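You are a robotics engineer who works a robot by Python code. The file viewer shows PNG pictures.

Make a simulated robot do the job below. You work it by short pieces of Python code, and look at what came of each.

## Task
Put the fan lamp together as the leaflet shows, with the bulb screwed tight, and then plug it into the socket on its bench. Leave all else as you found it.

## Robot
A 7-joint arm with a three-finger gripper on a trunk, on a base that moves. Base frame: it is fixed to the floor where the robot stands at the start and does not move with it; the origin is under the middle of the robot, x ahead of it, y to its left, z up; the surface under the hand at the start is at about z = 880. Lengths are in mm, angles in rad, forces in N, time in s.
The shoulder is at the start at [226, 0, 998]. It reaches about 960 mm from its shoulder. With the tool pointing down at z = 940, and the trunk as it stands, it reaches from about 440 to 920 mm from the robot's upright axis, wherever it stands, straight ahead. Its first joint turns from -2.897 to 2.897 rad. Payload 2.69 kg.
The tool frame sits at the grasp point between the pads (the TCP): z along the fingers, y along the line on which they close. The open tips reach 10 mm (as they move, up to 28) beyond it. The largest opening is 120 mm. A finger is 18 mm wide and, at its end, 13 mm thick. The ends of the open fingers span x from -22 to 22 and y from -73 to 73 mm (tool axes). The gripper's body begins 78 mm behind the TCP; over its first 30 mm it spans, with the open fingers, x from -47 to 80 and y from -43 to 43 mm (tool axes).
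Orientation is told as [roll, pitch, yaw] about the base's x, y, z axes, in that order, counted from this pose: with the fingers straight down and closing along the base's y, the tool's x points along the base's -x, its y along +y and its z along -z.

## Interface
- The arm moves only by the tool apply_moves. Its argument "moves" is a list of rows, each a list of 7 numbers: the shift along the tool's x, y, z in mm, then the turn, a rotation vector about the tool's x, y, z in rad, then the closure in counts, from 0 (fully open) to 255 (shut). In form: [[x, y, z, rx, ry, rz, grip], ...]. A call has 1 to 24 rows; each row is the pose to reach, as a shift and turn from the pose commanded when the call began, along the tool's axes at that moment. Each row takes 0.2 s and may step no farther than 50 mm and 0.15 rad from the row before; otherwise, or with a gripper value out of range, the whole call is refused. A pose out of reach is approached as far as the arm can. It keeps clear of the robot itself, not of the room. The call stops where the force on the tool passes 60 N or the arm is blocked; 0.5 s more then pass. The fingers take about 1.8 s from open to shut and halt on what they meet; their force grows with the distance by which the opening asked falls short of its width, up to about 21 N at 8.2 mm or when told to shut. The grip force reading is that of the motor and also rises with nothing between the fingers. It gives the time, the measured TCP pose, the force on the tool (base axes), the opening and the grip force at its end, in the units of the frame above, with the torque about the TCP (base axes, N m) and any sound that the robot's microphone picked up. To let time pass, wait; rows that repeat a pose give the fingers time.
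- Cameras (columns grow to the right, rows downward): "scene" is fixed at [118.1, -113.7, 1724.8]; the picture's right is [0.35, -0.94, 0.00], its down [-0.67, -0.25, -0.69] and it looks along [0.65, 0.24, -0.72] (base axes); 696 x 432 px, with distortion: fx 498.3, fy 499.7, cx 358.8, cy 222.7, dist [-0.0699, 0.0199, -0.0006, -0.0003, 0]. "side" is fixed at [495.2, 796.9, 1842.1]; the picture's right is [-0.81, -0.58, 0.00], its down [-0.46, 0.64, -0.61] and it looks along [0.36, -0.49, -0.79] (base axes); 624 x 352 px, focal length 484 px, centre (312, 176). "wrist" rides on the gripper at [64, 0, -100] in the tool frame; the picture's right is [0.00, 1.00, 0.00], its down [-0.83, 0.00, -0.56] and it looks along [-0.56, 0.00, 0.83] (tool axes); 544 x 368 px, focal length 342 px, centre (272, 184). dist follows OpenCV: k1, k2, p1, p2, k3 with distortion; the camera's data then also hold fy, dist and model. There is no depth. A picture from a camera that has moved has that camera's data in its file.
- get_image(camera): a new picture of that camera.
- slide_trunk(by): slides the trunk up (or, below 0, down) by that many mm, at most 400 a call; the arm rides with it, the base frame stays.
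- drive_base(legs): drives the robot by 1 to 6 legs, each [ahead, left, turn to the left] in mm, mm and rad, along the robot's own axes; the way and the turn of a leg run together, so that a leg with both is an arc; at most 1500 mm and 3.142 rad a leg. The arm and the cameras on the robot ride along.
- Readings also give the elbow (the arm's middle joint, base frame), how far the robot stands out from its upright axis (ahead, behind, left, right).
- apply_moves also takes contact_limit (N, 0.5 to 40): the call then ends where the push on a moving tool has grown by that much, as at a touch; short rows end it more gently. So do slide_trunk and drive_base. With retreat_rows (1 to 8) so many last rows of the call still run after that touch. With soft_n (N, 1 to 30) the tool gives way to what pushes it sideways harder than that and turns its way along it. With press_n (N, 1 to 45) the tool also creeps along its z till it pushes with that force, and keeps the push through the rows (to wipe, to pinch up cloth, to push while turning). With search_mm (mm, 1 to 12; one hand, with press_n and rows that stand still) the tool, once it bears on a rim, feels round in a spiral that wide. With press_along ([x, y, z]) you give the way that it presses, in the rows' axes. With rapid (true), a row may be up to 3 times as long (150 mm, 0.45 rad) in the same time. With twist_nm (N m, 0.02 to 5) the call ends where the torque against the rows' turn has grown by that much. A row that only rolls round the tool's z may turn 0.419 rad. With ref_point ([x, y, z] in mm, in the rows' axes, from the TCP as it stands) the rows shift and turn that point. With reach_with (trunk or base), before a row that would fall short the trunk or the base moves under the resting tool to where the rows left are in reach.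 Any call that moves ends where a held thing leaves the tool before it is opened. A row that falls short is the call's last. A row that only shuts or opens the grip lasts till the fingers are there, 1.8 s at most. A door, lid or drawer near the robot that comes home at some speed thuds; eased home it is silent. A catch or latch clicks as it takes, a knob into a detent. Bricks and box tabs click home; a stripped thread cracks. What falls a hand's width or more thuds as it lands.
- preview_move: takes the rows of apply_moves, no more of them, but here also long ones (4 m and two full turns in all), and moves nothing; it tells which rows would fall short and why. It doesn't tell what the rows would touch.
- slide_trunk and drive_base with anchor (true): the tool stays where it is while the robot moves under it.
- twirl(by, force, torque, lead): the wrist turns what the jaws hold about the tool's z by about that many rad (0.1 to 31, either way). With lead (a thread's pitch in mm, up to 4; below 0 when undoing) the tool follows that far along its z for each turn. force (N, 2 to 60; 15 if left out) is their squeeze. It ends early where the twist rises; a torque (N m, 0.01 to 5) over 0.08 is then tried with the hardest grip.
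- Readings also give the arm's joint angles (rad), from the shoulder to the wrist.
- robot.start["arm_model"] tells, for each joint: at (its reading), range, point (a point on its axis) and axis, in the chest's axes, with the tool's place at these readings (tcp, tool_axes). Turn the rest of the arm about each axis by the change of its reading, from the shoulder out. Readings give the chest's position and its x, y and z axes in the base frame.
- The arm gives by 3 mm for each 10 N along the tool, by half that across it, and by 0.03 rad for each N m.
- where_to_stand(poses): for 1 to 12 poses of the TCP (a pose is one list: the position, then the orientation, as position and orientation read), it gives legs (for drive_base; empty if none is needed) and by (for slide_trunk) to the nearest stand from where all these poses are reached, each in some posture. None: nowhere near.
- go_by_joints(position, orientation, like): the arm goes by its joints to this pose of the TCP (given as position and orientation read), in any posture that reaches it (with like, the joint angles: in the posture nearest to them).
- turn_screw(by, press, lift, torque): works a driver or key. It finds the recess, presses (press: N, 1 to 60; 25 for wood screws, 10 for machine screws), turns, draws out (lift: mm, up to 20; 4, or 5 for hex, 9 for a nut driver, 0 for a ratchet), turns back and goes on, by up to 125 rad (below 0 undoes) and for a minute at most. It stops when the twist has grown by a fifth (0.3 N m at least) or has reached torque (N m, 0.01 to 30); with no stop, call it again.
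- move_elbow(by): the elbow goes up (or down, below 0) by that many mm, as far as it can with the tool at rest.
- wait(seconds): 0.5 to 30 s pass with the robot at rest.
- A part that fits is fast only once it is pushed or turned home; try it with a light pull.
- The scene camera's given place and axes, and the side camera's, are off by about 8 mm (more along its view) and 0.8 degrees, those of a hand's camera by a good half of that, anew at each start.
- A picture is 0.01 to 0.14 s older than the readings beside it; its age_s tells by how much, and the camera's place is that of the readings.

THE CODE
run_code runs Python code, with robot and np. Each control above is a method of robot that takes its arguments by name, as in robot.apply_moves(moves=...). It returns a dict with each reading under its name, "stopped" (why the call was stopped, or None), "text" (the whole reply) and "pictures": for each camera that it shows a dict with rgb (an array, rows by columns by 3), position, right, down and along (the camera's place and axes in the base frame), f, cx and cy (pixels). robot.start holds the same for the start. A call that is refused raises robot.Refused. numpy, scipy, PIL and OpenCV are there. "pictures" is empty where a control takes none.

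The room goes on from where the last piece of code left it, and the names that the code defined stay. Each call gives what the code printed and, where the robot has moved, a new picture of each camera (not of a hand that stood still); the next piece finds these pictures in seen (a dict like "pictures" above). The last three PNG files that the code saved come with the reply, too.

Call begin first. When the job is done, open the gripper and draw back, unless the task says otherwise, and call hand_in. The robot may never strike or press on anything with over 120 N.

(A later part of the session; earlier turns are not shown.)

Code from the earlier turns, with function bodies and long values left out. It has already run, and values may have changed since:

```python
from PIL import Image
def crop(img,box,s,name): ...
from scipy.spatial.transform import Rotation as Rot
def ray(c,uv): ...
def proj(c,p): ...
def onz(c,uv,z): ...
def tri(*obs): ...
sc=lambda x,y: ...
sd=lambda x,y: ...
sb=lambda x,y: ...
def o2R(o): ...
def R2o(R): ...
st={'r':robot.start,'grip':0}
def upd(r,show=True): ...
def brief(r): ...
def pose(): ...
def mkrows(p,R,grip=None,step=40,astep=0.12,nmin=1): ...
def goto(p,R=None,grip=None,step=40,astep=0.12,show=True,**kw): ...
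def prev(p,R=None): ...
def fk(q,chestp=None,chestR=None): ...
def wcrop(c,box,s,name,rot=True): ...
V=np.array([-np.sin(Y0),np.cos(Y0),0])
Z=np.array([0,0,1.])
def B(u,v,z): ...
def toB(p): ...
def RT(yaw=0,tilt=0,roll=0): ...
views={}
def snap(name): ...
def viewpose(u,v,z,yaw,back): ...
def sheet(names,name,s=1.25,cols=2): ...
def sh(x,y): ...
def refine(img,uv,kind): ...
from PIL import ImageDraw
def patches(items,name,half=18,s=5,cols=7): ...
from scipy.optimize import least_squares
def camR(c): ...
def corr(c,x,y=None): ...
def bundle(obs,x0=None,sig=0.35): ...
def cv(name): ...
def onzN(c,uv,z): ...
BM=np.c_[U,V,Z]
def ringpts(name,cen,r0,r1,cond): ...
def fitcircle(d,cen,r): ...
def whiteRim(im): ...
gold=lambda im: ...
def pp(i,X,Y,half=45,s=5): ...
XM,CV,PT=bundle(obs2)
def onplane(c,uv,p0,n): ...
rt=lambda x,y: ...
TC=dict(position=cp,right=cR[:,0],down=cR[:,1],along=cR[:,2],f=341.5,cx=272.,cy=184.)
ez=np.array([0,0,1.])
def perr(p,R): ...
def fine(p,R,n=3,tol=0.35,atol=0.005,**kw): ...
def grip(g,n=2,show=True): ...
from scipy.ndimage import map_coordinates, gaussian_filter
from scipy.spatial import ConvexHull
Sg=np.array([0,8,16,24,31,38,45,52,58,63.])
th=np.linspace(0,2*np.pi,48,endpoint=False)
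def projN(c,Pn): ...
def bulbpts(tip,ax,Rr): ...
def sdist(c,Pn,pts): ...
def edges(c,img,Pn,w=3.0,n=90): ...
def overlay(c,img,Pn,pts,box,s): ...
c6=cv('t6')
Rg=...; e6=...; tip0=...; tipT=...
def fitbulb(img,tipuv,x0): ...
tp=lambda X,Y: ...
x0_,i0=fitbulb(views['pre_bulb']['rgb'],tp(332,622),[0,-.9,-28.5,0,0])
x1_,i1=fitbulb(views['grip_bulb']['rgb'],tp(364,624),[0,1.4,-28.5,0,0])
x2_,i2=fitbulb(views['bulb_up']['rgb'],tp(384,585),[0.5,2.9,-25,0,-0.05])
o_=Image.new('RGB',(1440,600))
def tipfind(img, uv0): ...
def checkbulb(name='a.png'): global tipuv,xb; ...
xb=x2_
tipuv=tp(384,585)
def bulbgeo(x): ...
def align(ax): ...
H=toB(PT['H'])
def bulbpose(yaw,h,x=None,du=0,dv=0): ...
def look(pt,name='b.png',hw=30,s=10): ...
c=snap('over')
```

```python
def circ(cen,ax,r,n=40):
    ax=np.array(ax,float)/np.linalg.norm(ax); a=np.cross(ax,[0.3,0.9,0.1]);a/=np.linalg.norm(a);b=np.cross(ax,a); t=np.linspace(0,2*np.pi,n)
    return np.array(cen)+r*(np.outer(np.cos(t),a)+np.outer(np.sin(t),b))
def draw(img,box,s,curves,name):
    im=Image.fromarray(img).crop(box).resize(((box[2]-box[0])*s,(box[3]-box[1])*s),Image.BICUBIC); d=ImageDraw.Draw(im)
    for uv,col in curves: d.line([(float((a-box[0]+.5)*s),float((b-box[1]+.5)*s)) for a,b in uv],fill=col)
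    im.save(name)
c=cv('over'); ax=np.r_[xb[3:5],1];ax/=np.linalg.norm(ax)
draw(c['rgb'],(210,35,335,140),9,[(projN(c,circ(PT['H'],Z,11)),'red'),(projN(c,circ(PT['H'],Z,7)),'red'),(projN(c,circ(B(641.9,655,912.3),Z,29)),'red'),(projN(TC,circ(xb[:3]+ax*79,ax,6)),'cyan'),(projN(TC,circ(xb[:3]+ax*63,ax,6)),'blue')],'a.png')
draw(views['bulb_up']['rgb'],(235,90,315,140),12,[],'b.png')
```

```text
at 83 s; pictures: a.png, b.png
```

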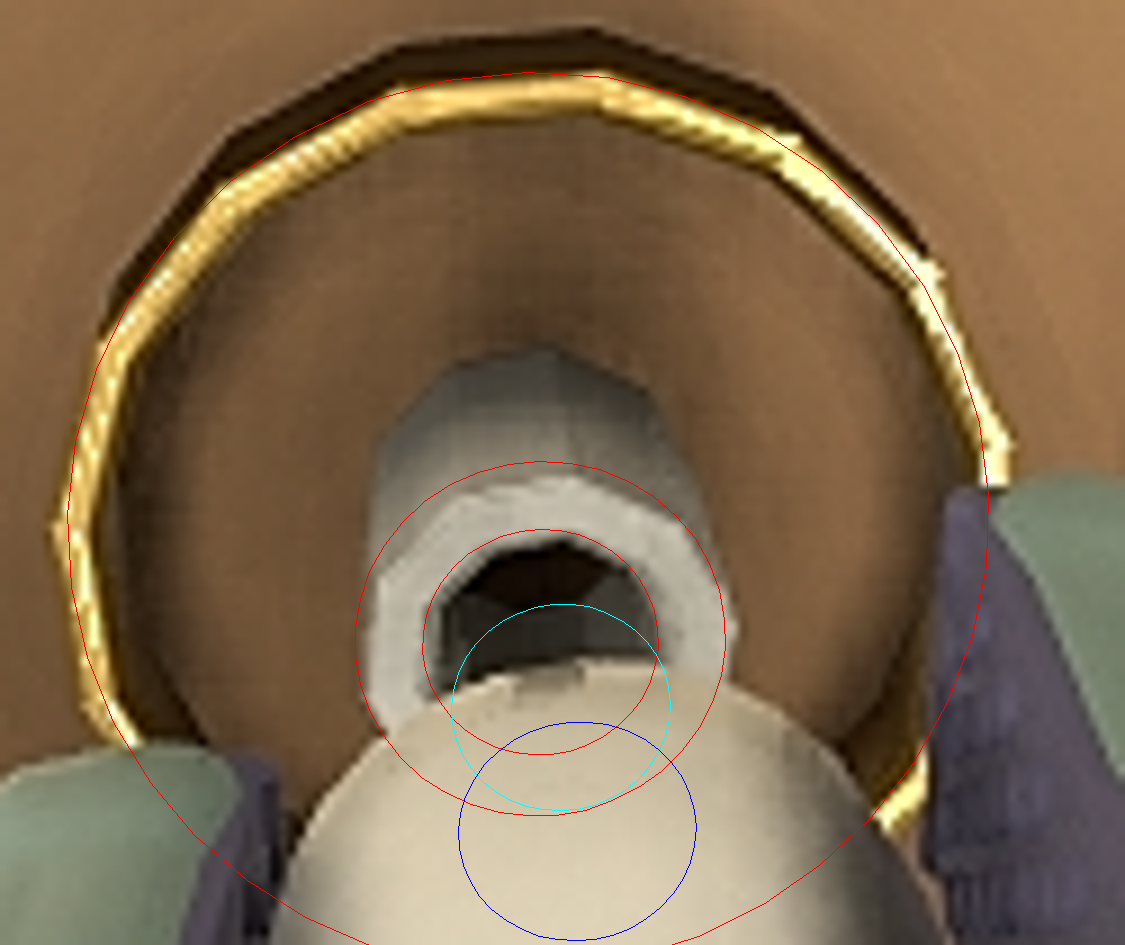

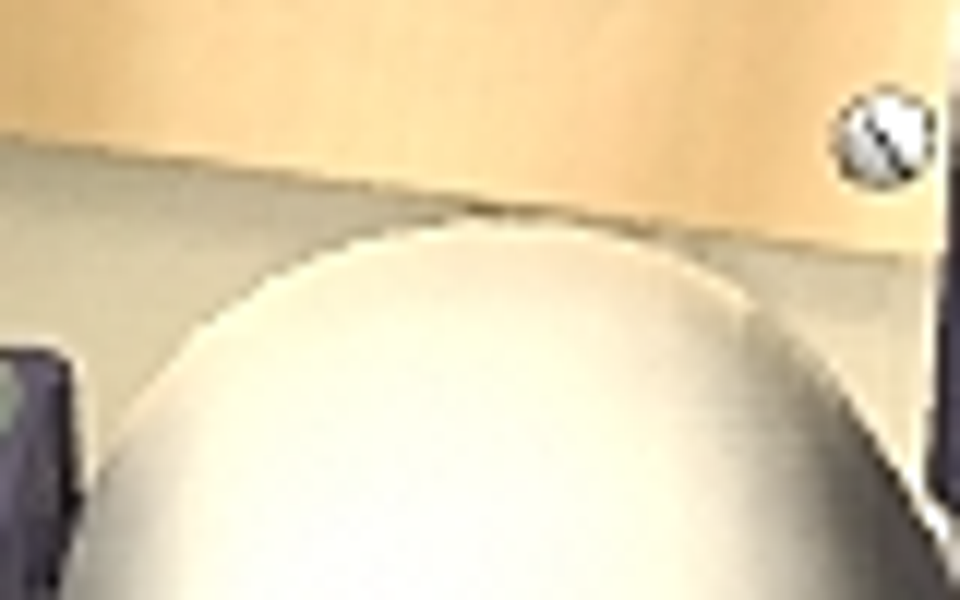

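```python
def footpos():
    foot,ax=bulbgeo(xb); p,R=pose(); return toB(p+R@foot)-H, toB(R@ax)*1000
def rel(d,rv=(0,0,0),n=1,show=False,hold=0,**kw):
    # shift d (bench axes), turn rv (bench axes)
    p,R=pose(); dt=R.T@(BM@np.array(d,float)); rt_=R.T@(BM@np.array(rv,float))
    rows=[[float(a) for a in np.r_[dt*i/n,rt_*i/n]]+[st['grip']] for i in range(1,n+1)]
    rows+= [rows[-1]]*hold
    return upd(robot.apply_moves(moves=rows,**kw),show)
print(footpos())
for i in range(3):
    f,a=footpos()
    r=rel([-0.5*f[0],-0.5*f[1],-3.5],n=2,contact_limit=2.5); print(footpos(),r['force'],r['stopped'])
    if r['stopped']: break
```

```text
(array([ 1.53, -0.7 , 13.37]), array([   -0.09,     1.63, -1000.  ]))
(array([ 0.34,  0.64, 10.27]), array([   -0.09,     1.63, -1000.  ])) [-0.5, 0.3, -0.6] None
(array([ 1.98, -2.74,  7.27]), array([  -0.34,    3.62, -999.99])) [-0.5, -0.2, 0.1] None
(array([0.92, 0.47, 2.77]), array([    1.89,     1.88, -1000.  ])) [-0.5, -0.4, -0.6] None
at 85 s; pictures: scene, wrist, side
```

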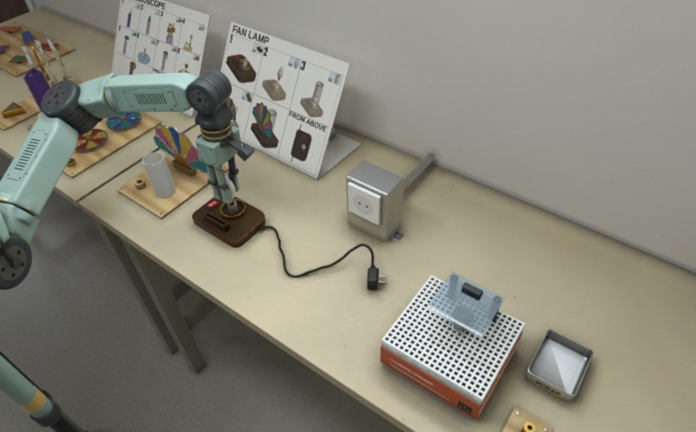

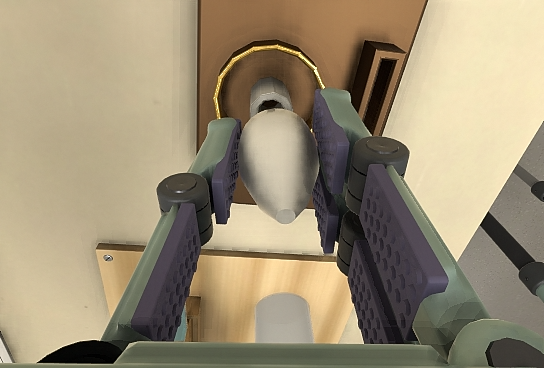

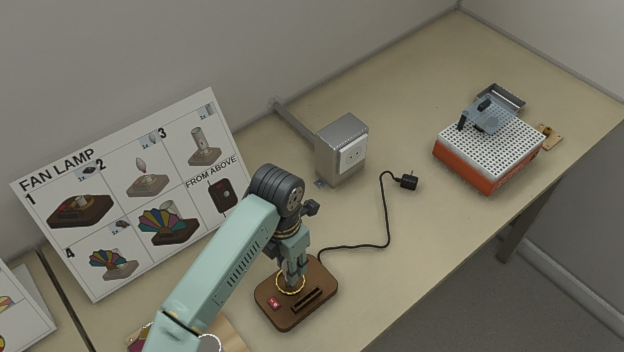

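```python
for i in range(6):
    r=rel([0,0,-2.5],n=2,contact_limit=2.5); print(footpos(),r['force'],r['ft_torque'],r['stopped'])
    if r['stopped']: break
upd(robot.wait(seconds=0.7)); print(footpos()); checkbulb(); look(PT['H']+[0,0,10])
```

```text
(array([ 0.6 , -0.58,  0.57]), array([   -0.96,     0.51, -1000.  ])) [0.3, -0.3, -0.6] [0.0, 0.03, 0.01] None
(array([ 0.91, -0.19, -2.43]), array([   -0.96,     0.51, -1000.  ])) [-0.4, -0.4, -0.6] [0.03, 0.01, -0.02] None
(array([ 0.54,  0.44, -4.23]), array([   -0.96,     0.51, -1000.  ])) [-0.2, -0.5, -0.9] [0.02, -0.01, 0.03] None
(array([-0.41, -0.7 , -7.33]), array([   1.63,    3.87, -999.99])) [0.2, -0.1, -0.1] [-0.01, 0.01, 0.0] None
(array([ 0.83,  0.1 , -9.24]), array([   5.86,    2.39, -999.98])) [0.4, 0.4, 0.0] [-0.03, -0.04, -0.03] stopped in row 2: the force on the tool changed by as much as was asked; the commanded pose now lies on the row's line, as far along as the tool got
t 90.3 p [790.3, 468.2, 972.6] o [0.05, -0.008, 1.435] F [1.0, -2.9, 0.0] T [-0.04, -0.04, 0.02] gap 30.5 gf 13.3 
   q [-0.412, 1.944, 1.375, 1.623, 1.131, 1.749, 0.162] elb [756.6, 817.4, 1139.1] stop None
    ['mean force: [1.36, -1.5, 0.08]']
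(array([ 0.97,  0.17, -9.24]), array([   8.96,    1.75, -999.96]))
tip [  1.04   2.63 -25.47] axis [  6.97 -52.08] wide [ 1.31  0.65 12.48] foot [ 1.59 -1.48 53.42]
tipuv [284.28 216.16]
at 90 s; pictures: scene, wrist, side, a.png, b.png
```

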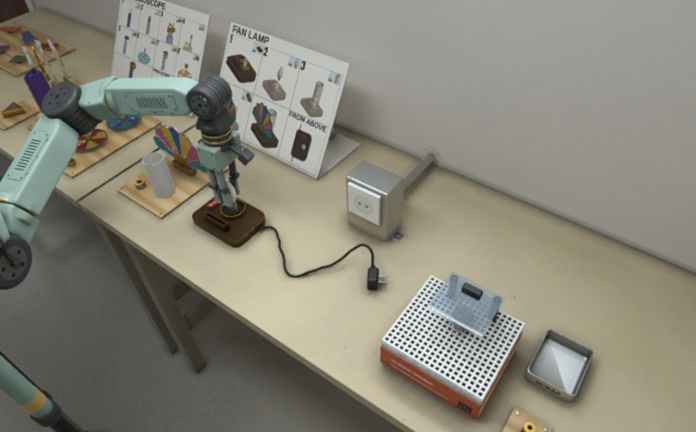

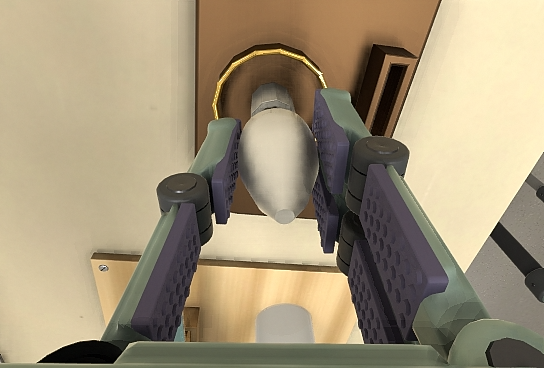

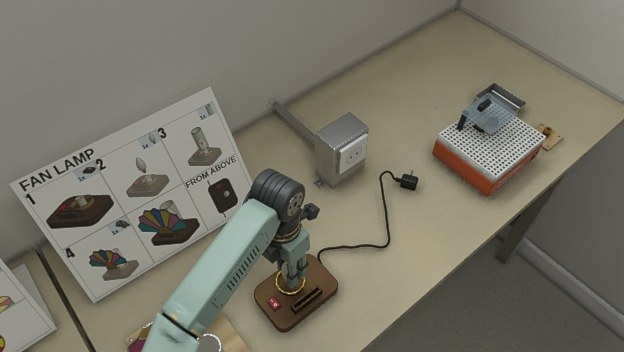

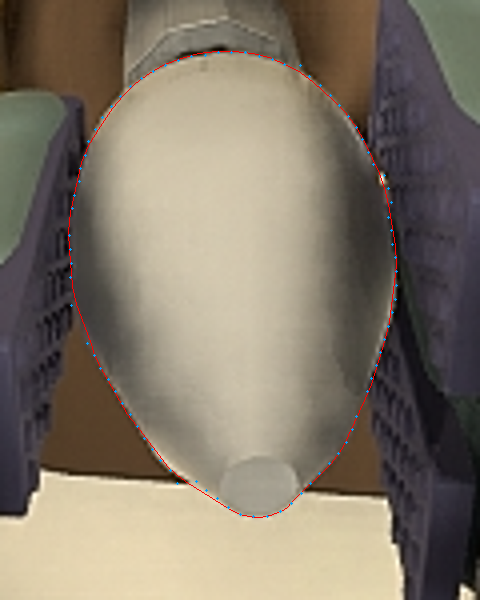

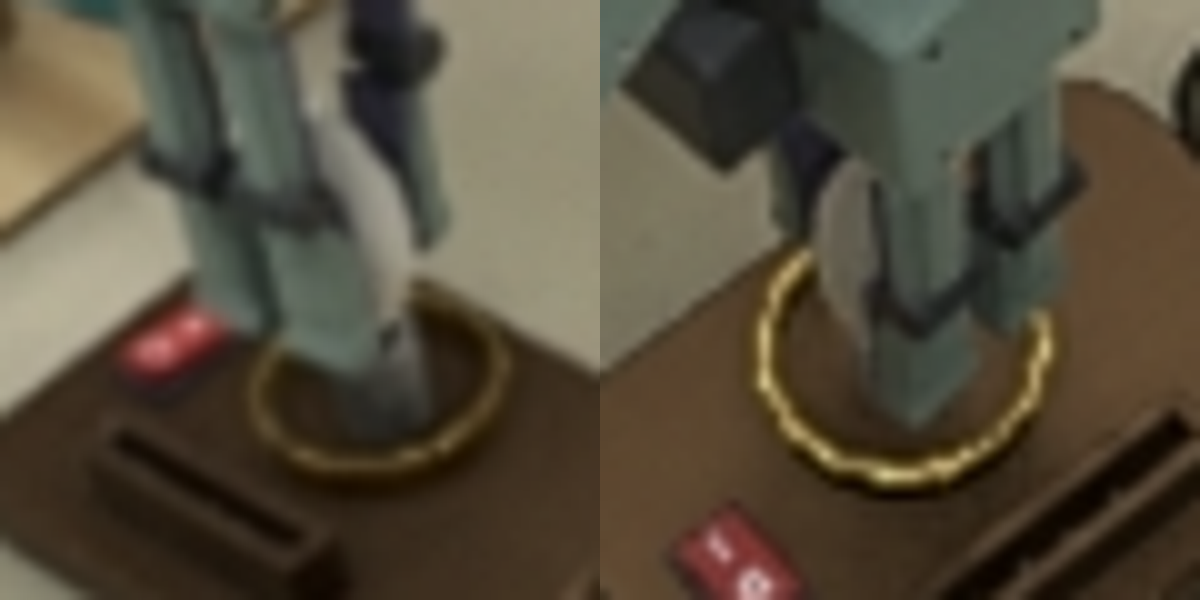

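```python
foot,ax=bulbgeo(xb)
r=upd(robot.apply_moves(moves=[[0,0,0,0,0,0,st['grip']]]*8,press_n=3,press_along=[float(a) for a in ax],soft_n=2))
print(footpos()); checkbulb(); look(PT['H']+[0,0,10])
```

```text
t 92.1 p [790.3, 468.1, 972.6] o [0.054, -0.009, 1.439] F [-0.1, -0.3, 2.9] T [-0.04, -0.07, -0.01] gap 30.5 gf 12.4 
   q [-0.408, 1.944, 1.377, 1.621, 1.131, 1.751, 0.162] elb [755.5, 815.4, 1138.6] stop None
    ['mean force: [0.61, -0.44, 2.79]', "joints allow a turn about the tool's z of: [2.793, -3.142]"]
(array([ 0.55,  0.05, -9.11]), array([   -2.21,     1.77, -1000.  ]))
tip [  1.03   2.64 -25.46] axis [  7.17 -52.3 ] wide [ 1.3   0.65 12.49] foot [ 1.59 -1.49 53.43]
tipuv [284.34 216.19]
at 92 s; pictures: scene, wrist, side, a.png, b.png
```

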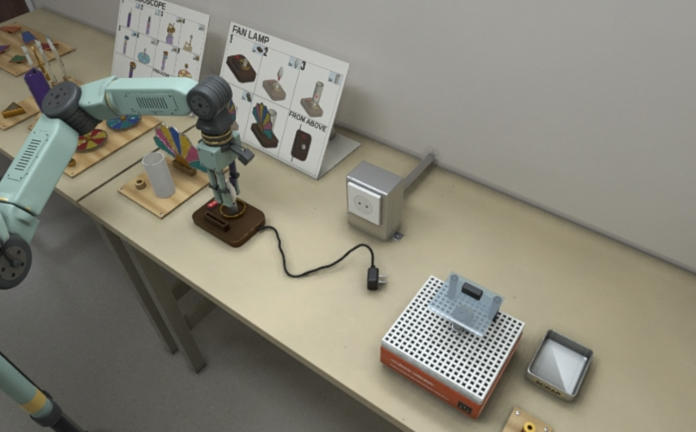

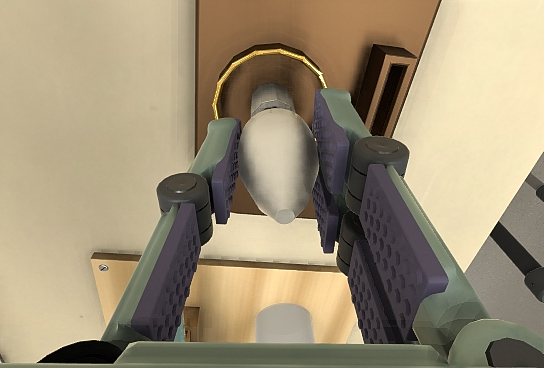

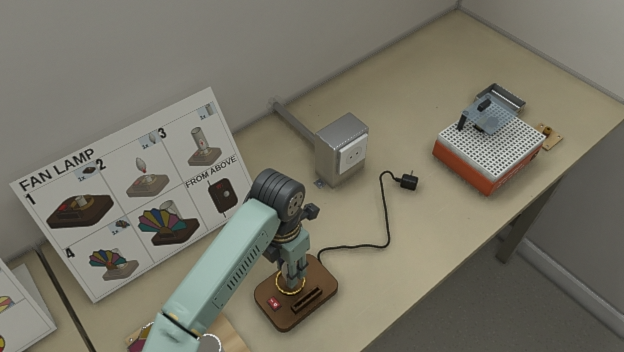

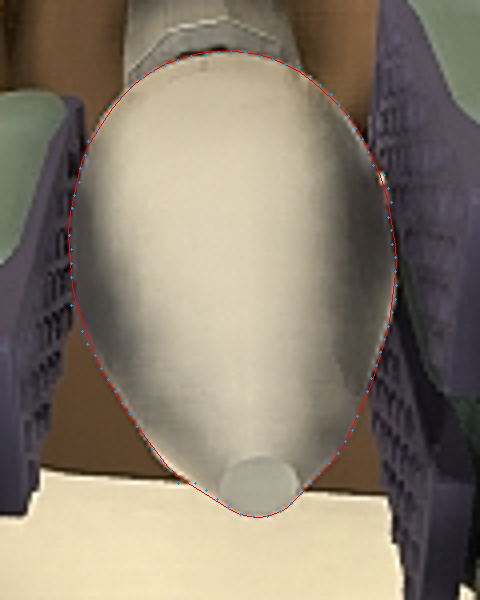

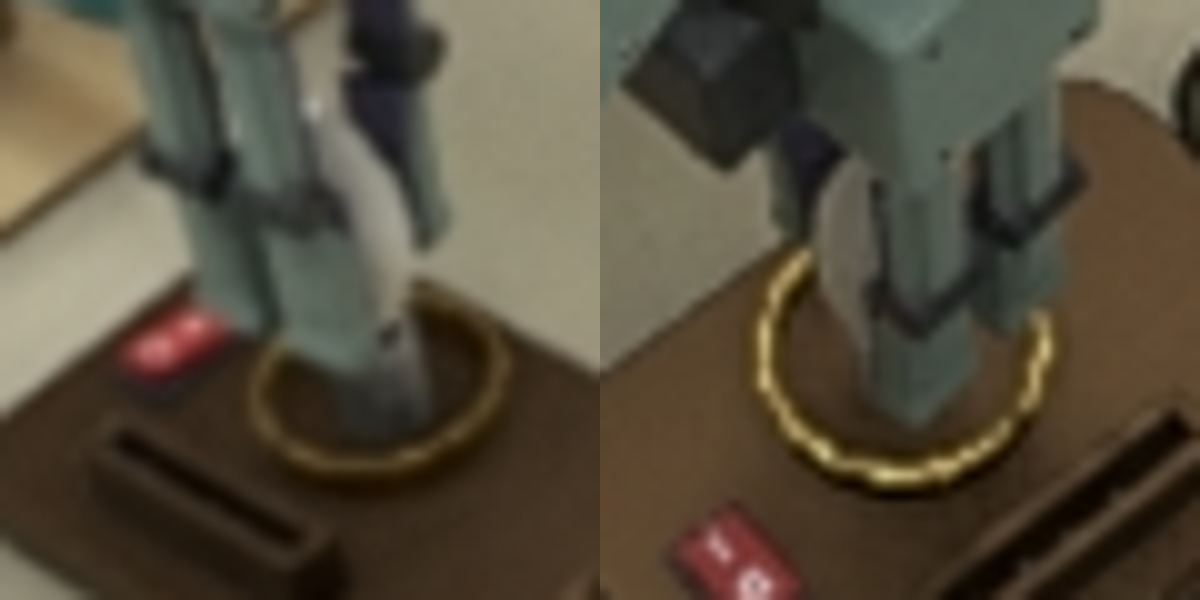

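```python
foot,ax=bulbgeo(xb)
def turnrows(ang,ax,n): return [[0,0,0]+[float(a) for a in ax*ang*i/n]+[st['grip']] for i in range(1,n+1)]
for k in range(2):
    r=upd(robot.apply_moves(moves=turnrows(1.25,ax,14),ref_point=[float(a) for a in foot],press_n=3,press_along=[float(a) for a in ax],soft_n=2,twist_nm=0.15))
    print(footpos())
    if r['stopped']: break
checkbulb(); look(PT['H']+[0,0,10])
```

```text
t 95.3 p [789.2, 467.7, 971.3] o [0.052, -0.007, 0.194] F [0.0, -0.5, 2.5] T [0.04, 0.04, 0.0] gap 30.5 gf 13.0 
   q [-0.36, 1.84, 1.283, 1.634, 1.267, 1.883, 1.342] elb [767.7, 799.6, 1104.9] stop None
    ["joints allow a turn about the tool's z of: [1.571, -4.363]"]
(array([  0.78,   0.54, -10.43]), array([   -0.03,    -0.3 , -1000.  ]))
t 98.6 p [788.8, 469.9, 971.9] o [0.055, -0.007, -1.059] F [0.3, -0.5, 3.2] T [0.06, 0.03, -0.01] gap 30.5 gf 12.6 
   q [-0.354, 1.758, 1.197, 1.691, 1.377, 1.937, 2.553] elb [775.2, 802.5, 1079.6] stop None
    ["joints allow a turn about the tool's z of: [0.349, -5.585]"]
(array([ 1.49,  2.06, -9.82]), array([    1.86,     2.02, -1000.  ]))
tip [  0.83   2.73 -24.98] axis [  7.29 -54.03] wide [ 1.11  0.68 12.96] foot [ 1.4  -1.53 53.9 ]
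tipuv [284.51 215.95]
at 99 s; pictures: scene, wrist, side, a.png, b.png
```

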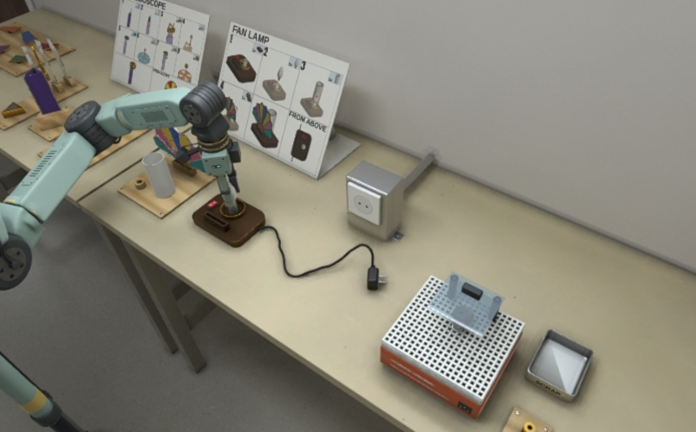

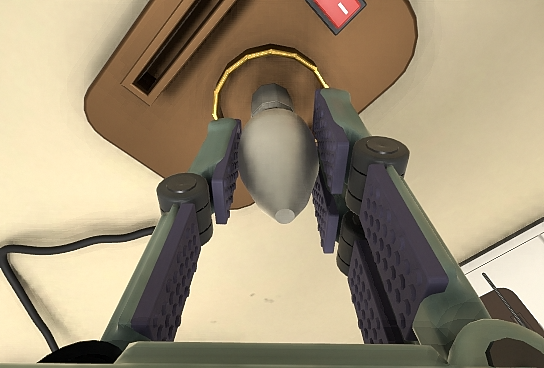

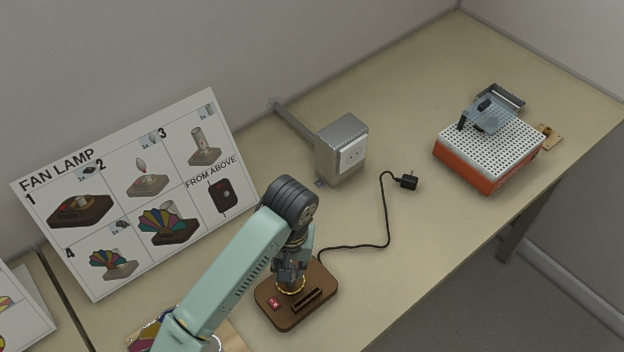

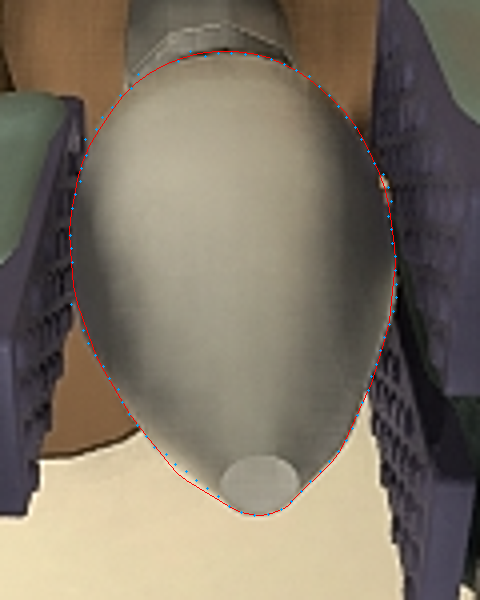

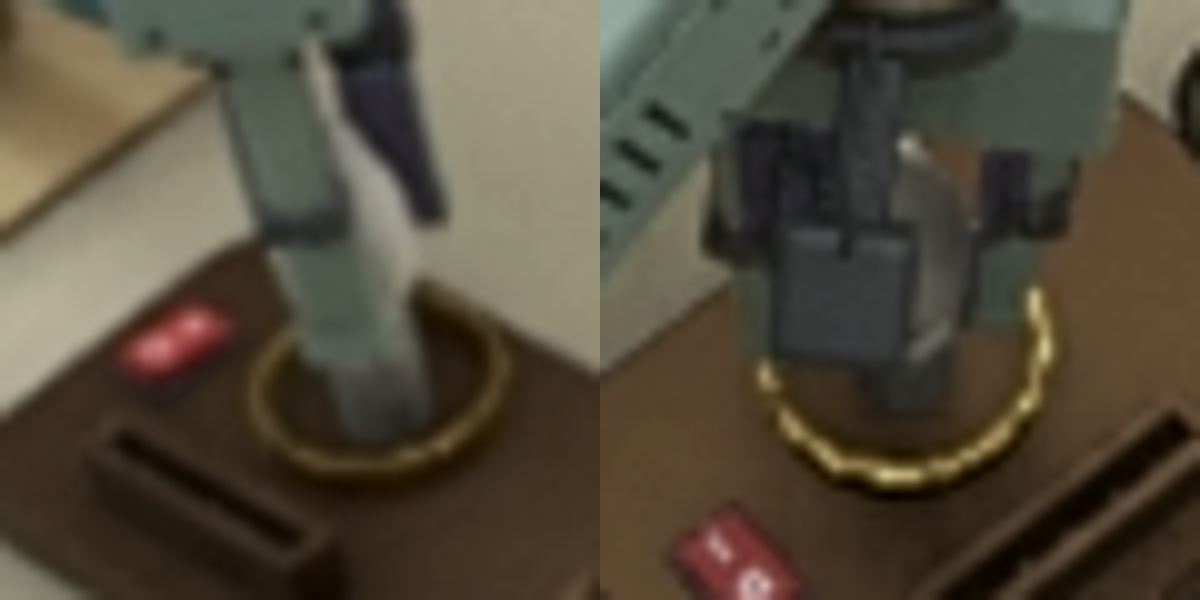

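```python
for i in range(4):
    r=rel([0,0,0.7],n=1,hold=3); print(footpos()[0],r['text'].split('mean force')[-1][:30],r['stopped'])
    import re
    fm=eval(re.search(r'mean force: (\[.*?\])',r['text']).group(1))
    if fm[2]<-1.8: break
```

```text
[  1.45   1.91 -10.3 ] : [2.65, 0.5, 1.12]
ft_torque: None
[  1.45   1.99 -10.3 ] : [3.45, 0.91, 1.02]
ft_torque None
[  1.45   1.99 -10.3 ] : [2.97, 0.62, -0.94]
ft_torqu None
[  1.38   2.07 -10.3 ] : [1.81, 0.01, -1.7]
ft_torque None
at 102 s; pictures: scene, wrist, side
```

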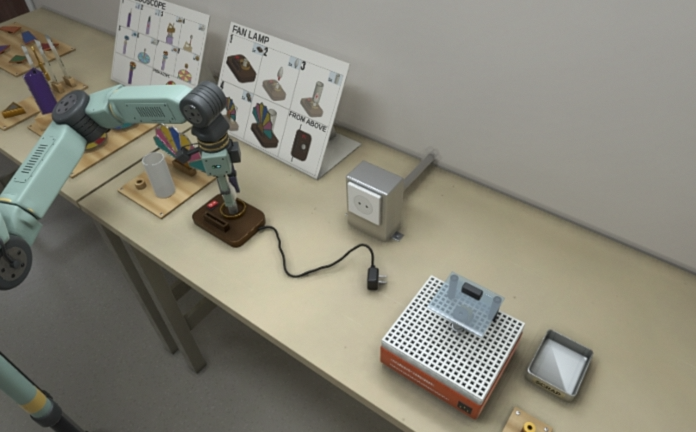

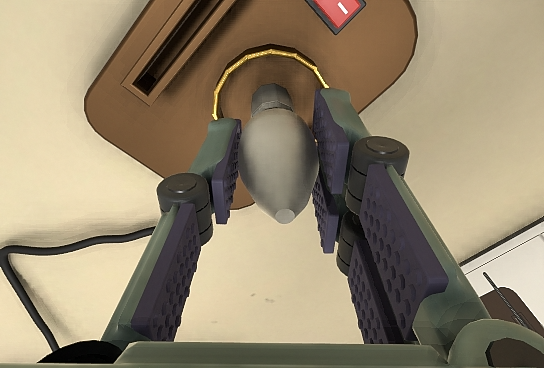

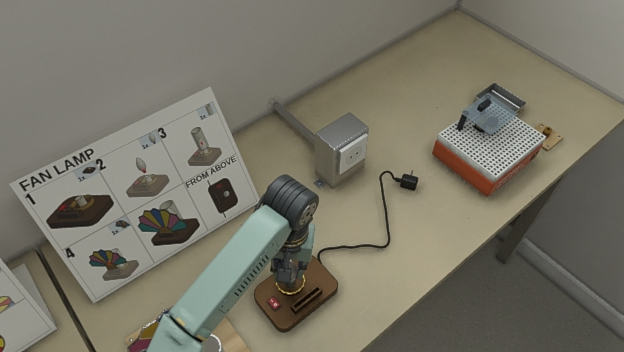

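```python
r=rel([0,0,-1.0],n=1)
grip(160,3); checkbulb(); 
def bulbworld():
    ax=np.r_[xb[3:5],1];ax/=np.linalg.norm(ax); tip=xb[:3]+np.array([-1.5,0,1.7]); p,R=pose()
    print('world tip',toB(p+R@tip),'wide',toB(p+R@(tip+38*ax)),'axis',toB(R@ax)*1000); return toB(p+R@tip),toB(p+R@(tip+38*ax))
bulbworld()
```

```text
t 103.7 p [788.5, 467.6, 973.4] o [0.054, -0.002, -1.06] F [0.3, -0.9, -0.1] T [-0.02, -0.03, -0.01] gap 44.8 gf 0.1 
   q [-0.389, 1.862, 1.281, 1.688, 1.286, 1.836, 2.583] elb [766.5, 812.1, 1110.3] stop None
    ['mean force: [-0.02, 0.21, -0.61]', "joints allow a turn about the tool's z of: [0.349, -5.585]"]
tip [  0.64   2.69 -23.77] axis [ 10.12 -55.99] wide [ 1.02  0.57 14.17] foot [ 1.44 -1.73 55.1 ]
tipuv [284.23 213.85]
world tip [644.08 654.4  995.59] wide [643.82 654.57 957.59] axis [  -7.02    4.47 -999.97]
at 104 s; pictures: scene, wrist, side, a.png
```

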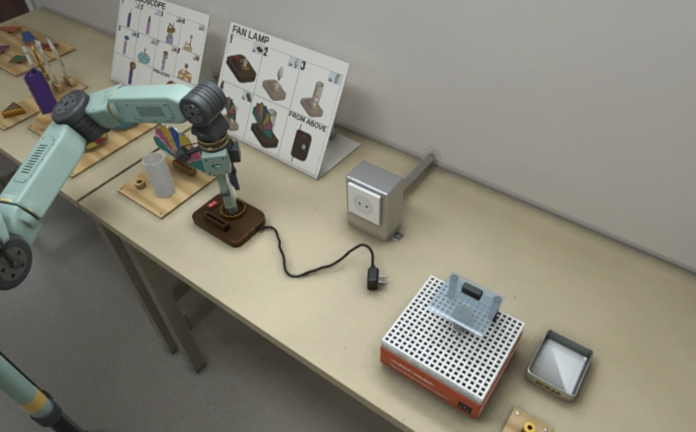

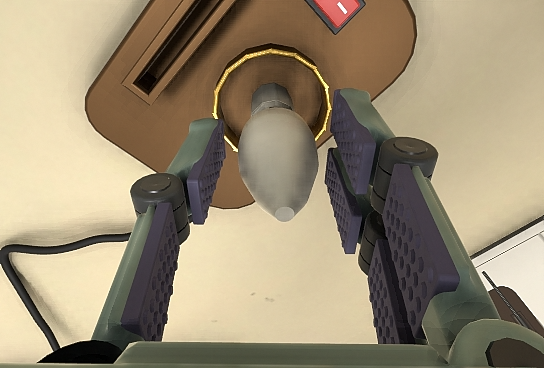

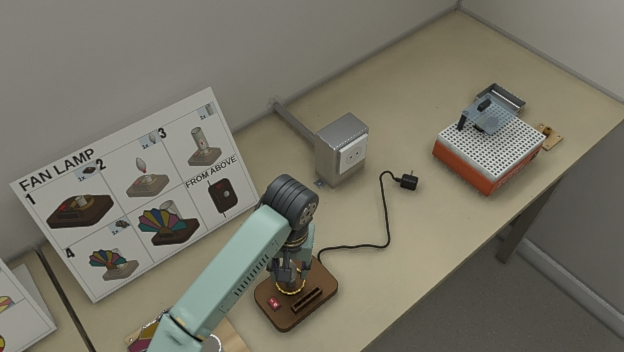

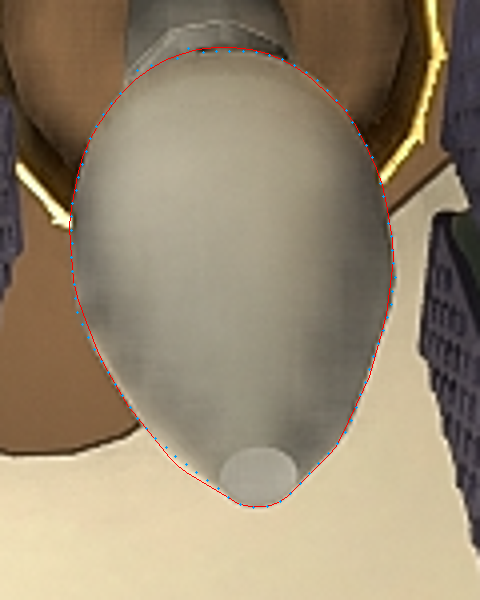

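```python
grip(140,2,False)
r=goto(B(642.5,655,967.5),RT(-0.7),show=False)
r=goto(B(642.5,655,967.5),RT(1.2))
xb=np.array([1.2,0,-29.7,0,0]); tipuv=proj(TC,xb[:3])
c=snap('x'); wcrop(c,(190,70,370,260),4,'b.png',False)
checkbulb(); bulbworld(); print(toB(pose()[0]))
```

```text
t 108.8 p [788.9, 469.1, 965.5] o [0.0, -0.004, 0.94] F [-0.1, 0.4, 0.5] T [0.0, -0.02, 0.04] gap 53.4 gf 0.0 
   q [-0.436, 1.97, 1.395, 1.684, 1.154, 1.689, 0.641] elb [752.6, 824.8, 1143.3] stop None
    ["joints allow a turn about the tool's z of: [2.443, -3.665]"]
tip [  1.08  -0.32 -30.85] axis [ 5.42 -2.83] wide [ 1.29 -0.42  7.15] foot [ 1.51 -0.54 48.15]
tipuv [273.84 228.1 ]
world tip [642.85 655.67 994.65] wide [642.93 655.58 956.65] axis [   2.12   -2.35 -999.99]
[642.44 655.5  965.5 ]
at 109 s; pictures: scene, wrist, side, b.png, a.png
```

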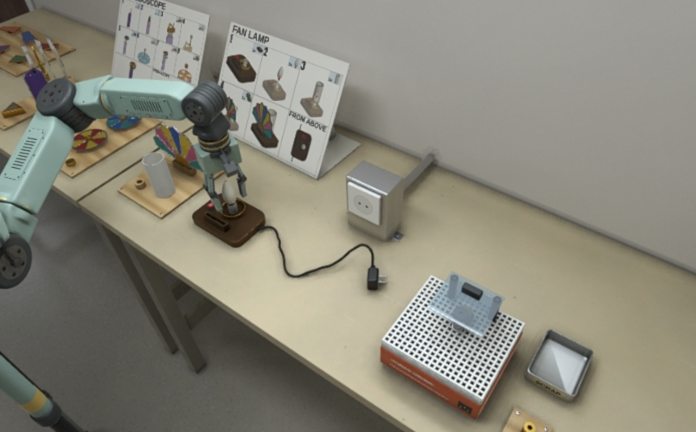

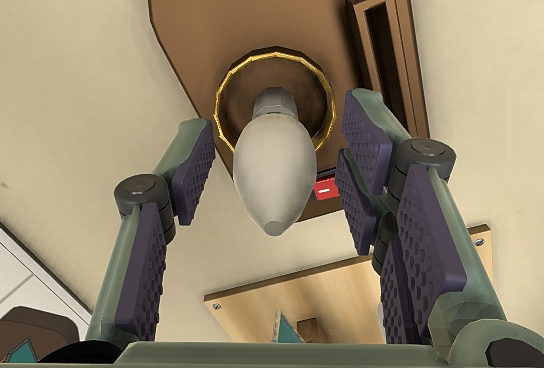

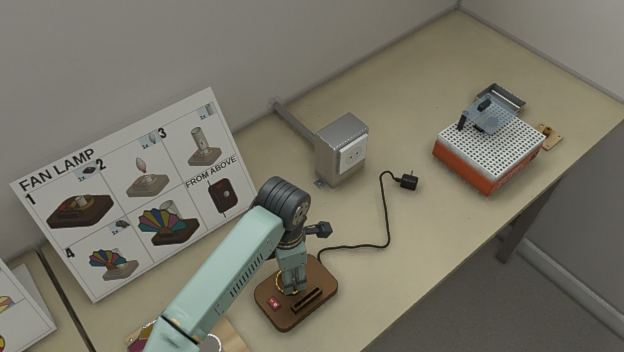

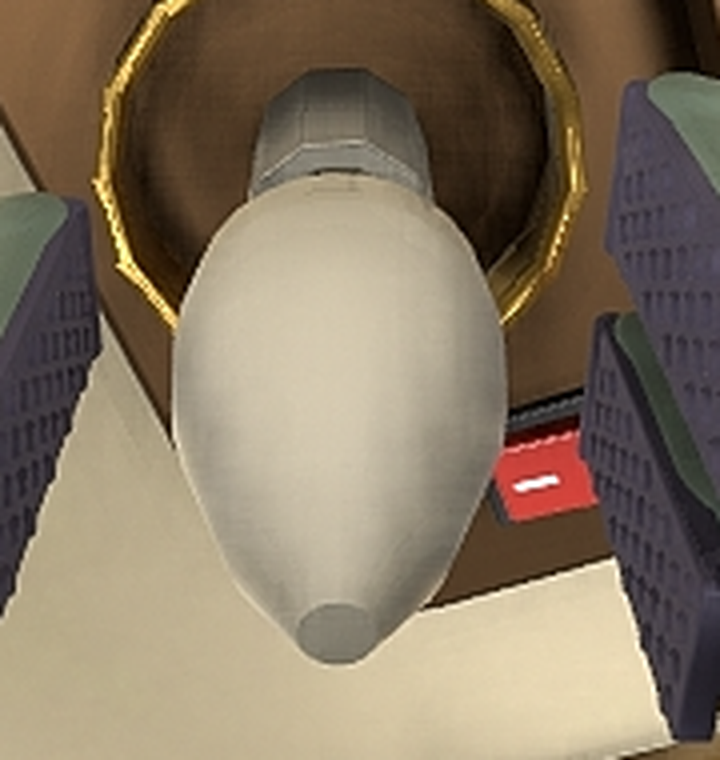

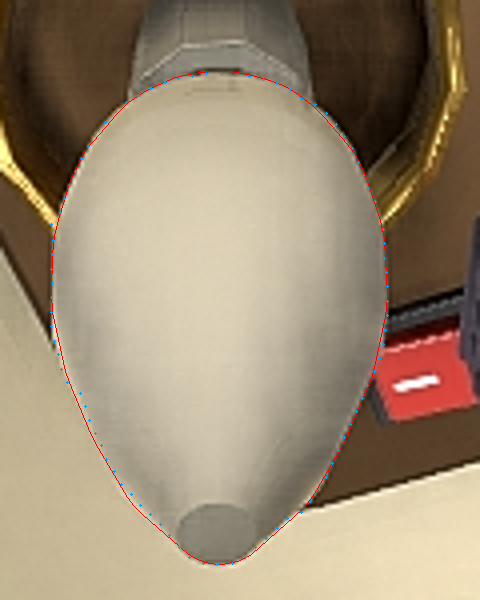

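```python
r=upd(robot.twirl(by=6.28,force=12,lead=2.5)); print(toB(pose()[0]))
upd(robot.wait(seconds=0.5),False)
checkbulb(); bulbworld(); look(PT['H']+[0,0,0],hw=60,s=5)
```

```text
t 135.0 p [789.5, 469.6, 963.0] o [-0.01, -0.006, 0.938] F [0.0, 0.9, -0.6] T [-0.02, -0.04, 0.0] gap 45.1 gf 0.0 
   q [-0.433, 1.944, 1.375, 1.693, 1.187, 1.705, 0.63] elb [757.3, 821.7, 1136.5] stop None
    ['mean force: [0.01, -0.34, -0.37]', 'fingers rolled: 6.283', 'strokes: 4']
[642.9  656.14 963.  ]
tip [  0.75   0.26 -30.35] axis [13.99  6.71] wide [1.28 0.51 7.64] foot [ 1.86  0.79 48.64]
tipuv [275.58 227.85]
world tip [642.6  656.87 991.65] wide [642.61 656.55 953.66] axis [   0.14   -8.64 -999.96]
at 136 s; pictures: scene, wrist, side, a.png, b.png
```

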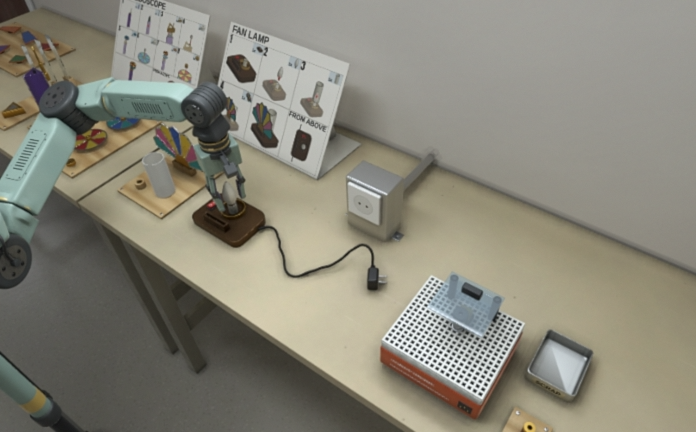

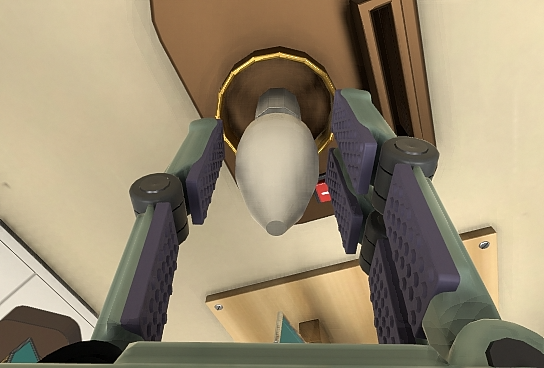

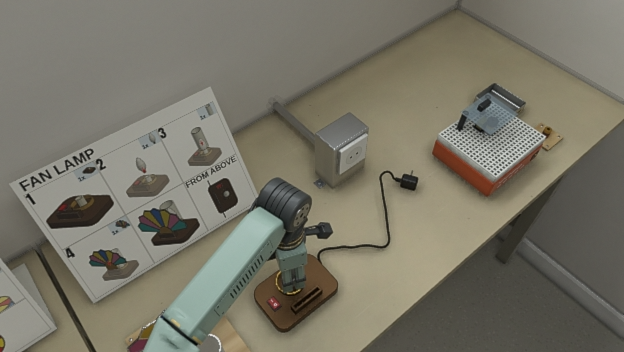

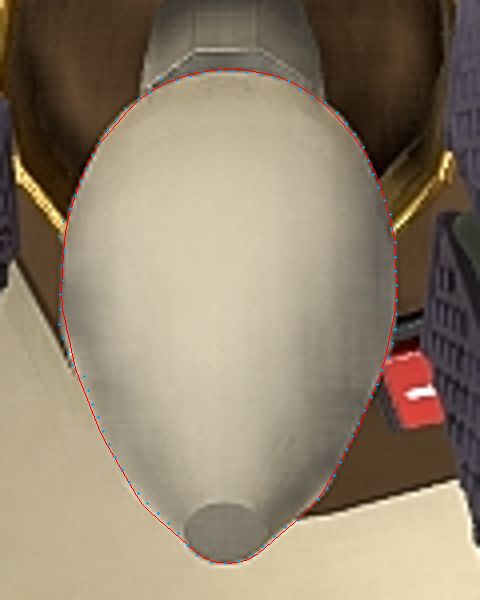

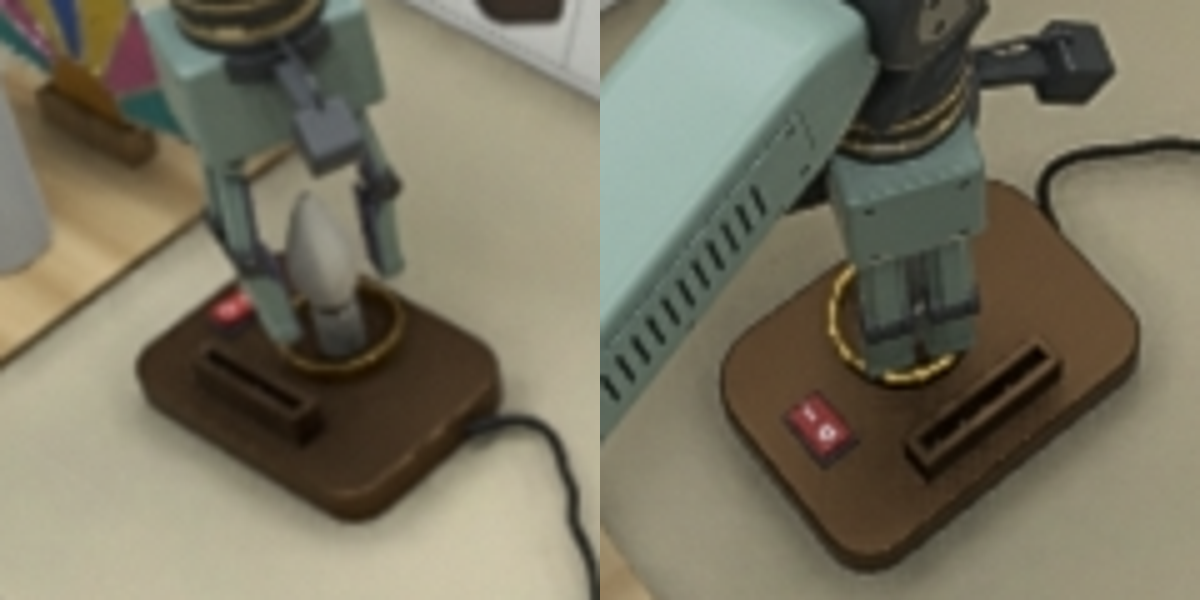

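```python
r=upd(robot.twirl(by=6.28,force=12,lead=2.5)); print(toB(pose()[0]))
upd(robot.wait(seconds=0.5),False)
checkbulb(); bulbworld(); look(PT['H']+[0,0,0],hw=60,s=5)
```

```text
t 162.4 p [789.7, 468.9, 960.6] o [-0.013, -0.008, 0.936] F [0.0, 0.5, 0.0] T [-0.01, 0.02, 0.02] gap 45.1 gf 0.0 
   q [-0.442, 1.979, 1.41, 1.7, 1.159, 1.665, 0.644] elb [752.4, 826.2, 1150.3] stop None
    ['mean force: [0.1, -0.25, -0.02]', 'fingers rolled: 6.283', 'strokes: 4']
[643.27 655.51 960.6 ]
tip [  0.92   0.2  -30.71] axis [10.24  8.9 ] wide [1.31 0.54 7.29] foot [ 1.73  0.9  48.28]
tipuv [275.65 228.15]
world tip [642.86 656.05 989.61] wide [642.97 655.92 951.61] axis [   2.99   -3.58 -999.99]
at 163 s; pictures: scene, wrist, side, a.png, b.png
```

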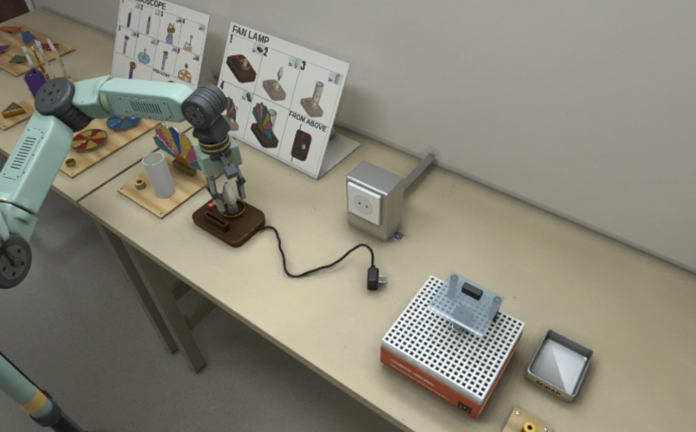

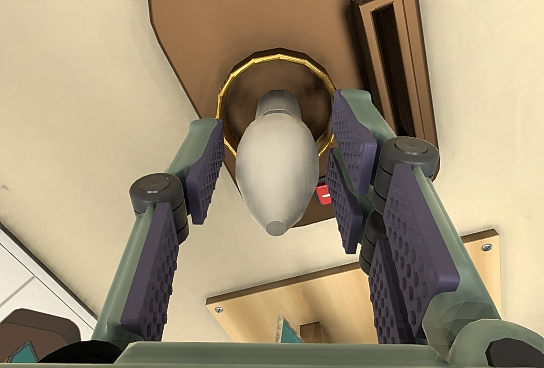

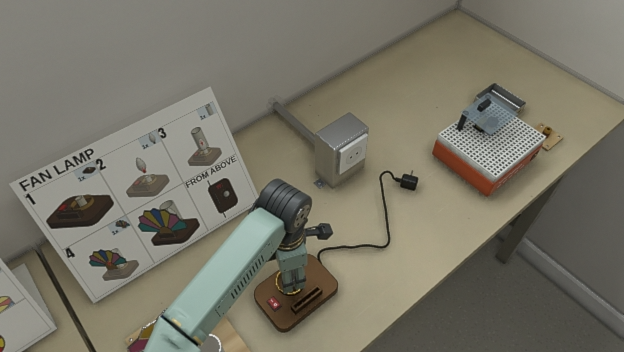

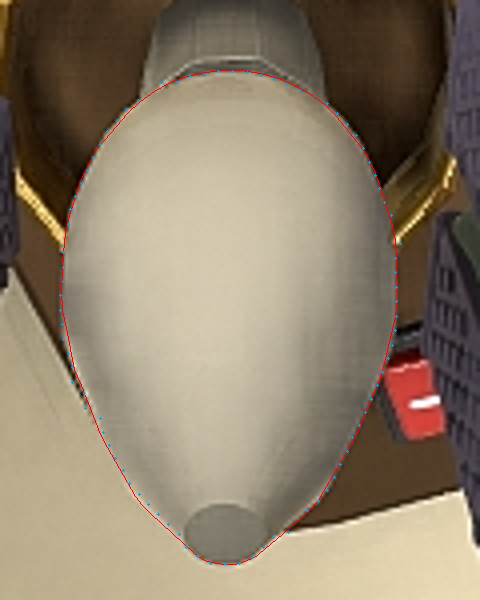

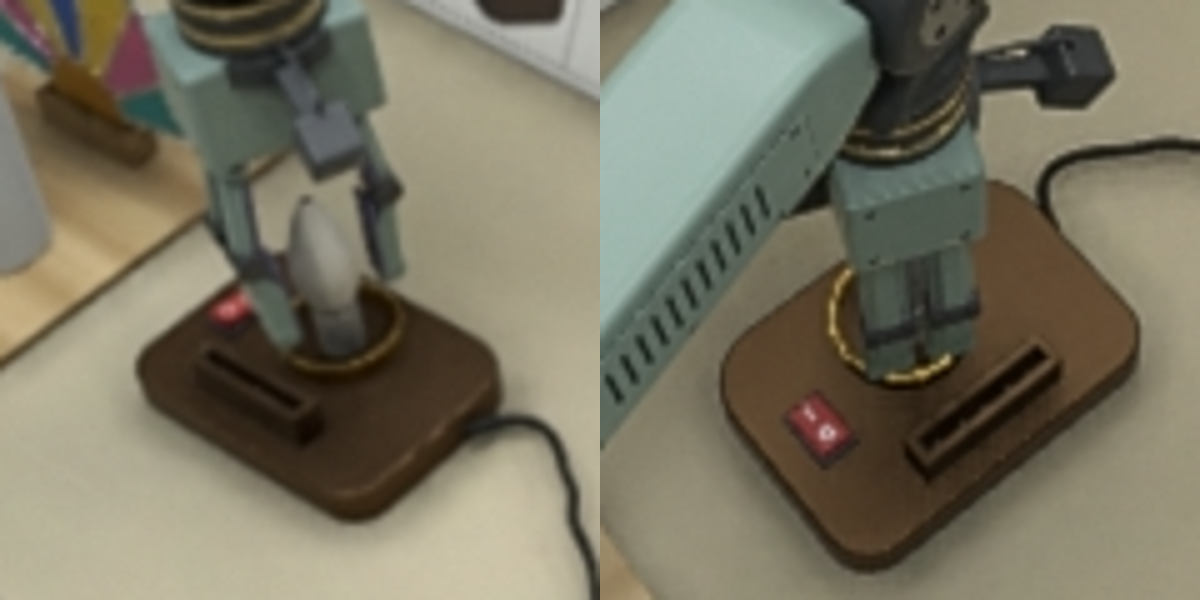

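```python
def switchpx():
    c=robot.get_image(camera='side')['pictures']['side']; im=c['rgb'].astype(float)[270:335,245:310]
    w=np.clip(im[...,0]-1.9*im[...,1],0,None)*(im[...,0]>90); yy,xx=np.mgrid[:65,:65]
    return np.array([(w*xx).sum(),(w*yy).sum()])/w.sum()+[245,270]
sw0=switchpx(); print(sw0)
for i in range(4):
    r=upd(robot.twirl(by=1.5,force=12,lead=2.5)); s_=switchpx(); print(toB(pose()[0]),s_)
    if r['stopped'] or 'fingers rolled: 1.5' not in r['text'] or np.linalg.norm(s_-sw0)>1: break
upd(robot.wait(seconds=0.5),False)
checkbulb(); bulbworld(); look(PT['H']+[0,0,0],hw=60,s=5)
```

```text
[273.18 302.14]
t 169.2 p [789.4, 468.4, 960.9] o [0.009, -0.013, -0.563] F [-0.6, 0.3, 0.2] T [0.02, 0.02, 0.01] gap 45.1 gf 0.0 
   q [-0.401, 1.826, 1.286, 1.698, 1.288, 1.813, 2.087] elb [768.1, 816.7, 1098.6] stop None
    ['mean force: [0.1, 0.24, -0.09]', 'fingers rolled: 1.501', 'strokes: 2']
[643.11 654.95 960.9 ] [273.04 301.89]
t 181.3 p [788.7, 469.3, 960.0] o [0.005, -0.008, -1.02] F [-1.5, 0.3, -0.5] T [0.04, -0.04, -0.01] gap 45.1 gf 0.0 
   q [-0.394, 1.782, 1.251, 1.702, 1.318, 1.848, 2.534] elb [776.2, 815.7, 1088.3] stop None
    ['mean force: [-0.04, -0.24, -0.15]', 'fingers rolled: 1.501', 'strokes: 2']
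[642.2  655.64 960.  ] [273.21 302.07]
t 206.2 p [790.4, 468.5, 957.9] o [-0.008, -0.016, -0.071] F [0.0, -0.1, 0.6] T [0.01, -0.02, 0.01] gap 45.1 gf 0.1 
   q [-0.421, 1.857, 1.314, 1.707, 1.26, 1.766, 1.609] elb [766.0, 819.6, 1110.6] stop it turns too hard, or the strokes slip, at about 0.42 N m
    ['mean force: [-0.11, -0.13, -0.2]', 'fingers rolled: 1.152', 'strokes: 3', 'stopped: it turns too hard, or the strokes slip, at about 0.42 N m']
[644.05 655.31 957.9 ] [273.27 302.18]
tip [ -0.47   0.26 -30.62] axis [42.02  8.65] wide [1.12 0.59 7.35] foot [ 2.85  0.95 48.31]
tipuv [276.28 231.27]
world tip [645.44 656.07 986.84] wide [644.46 655.91 948.86] axis [ -25.65   -4.22 -999.66]
at 207 s; pictures: scene, wrist, side, a.png, b.png
```

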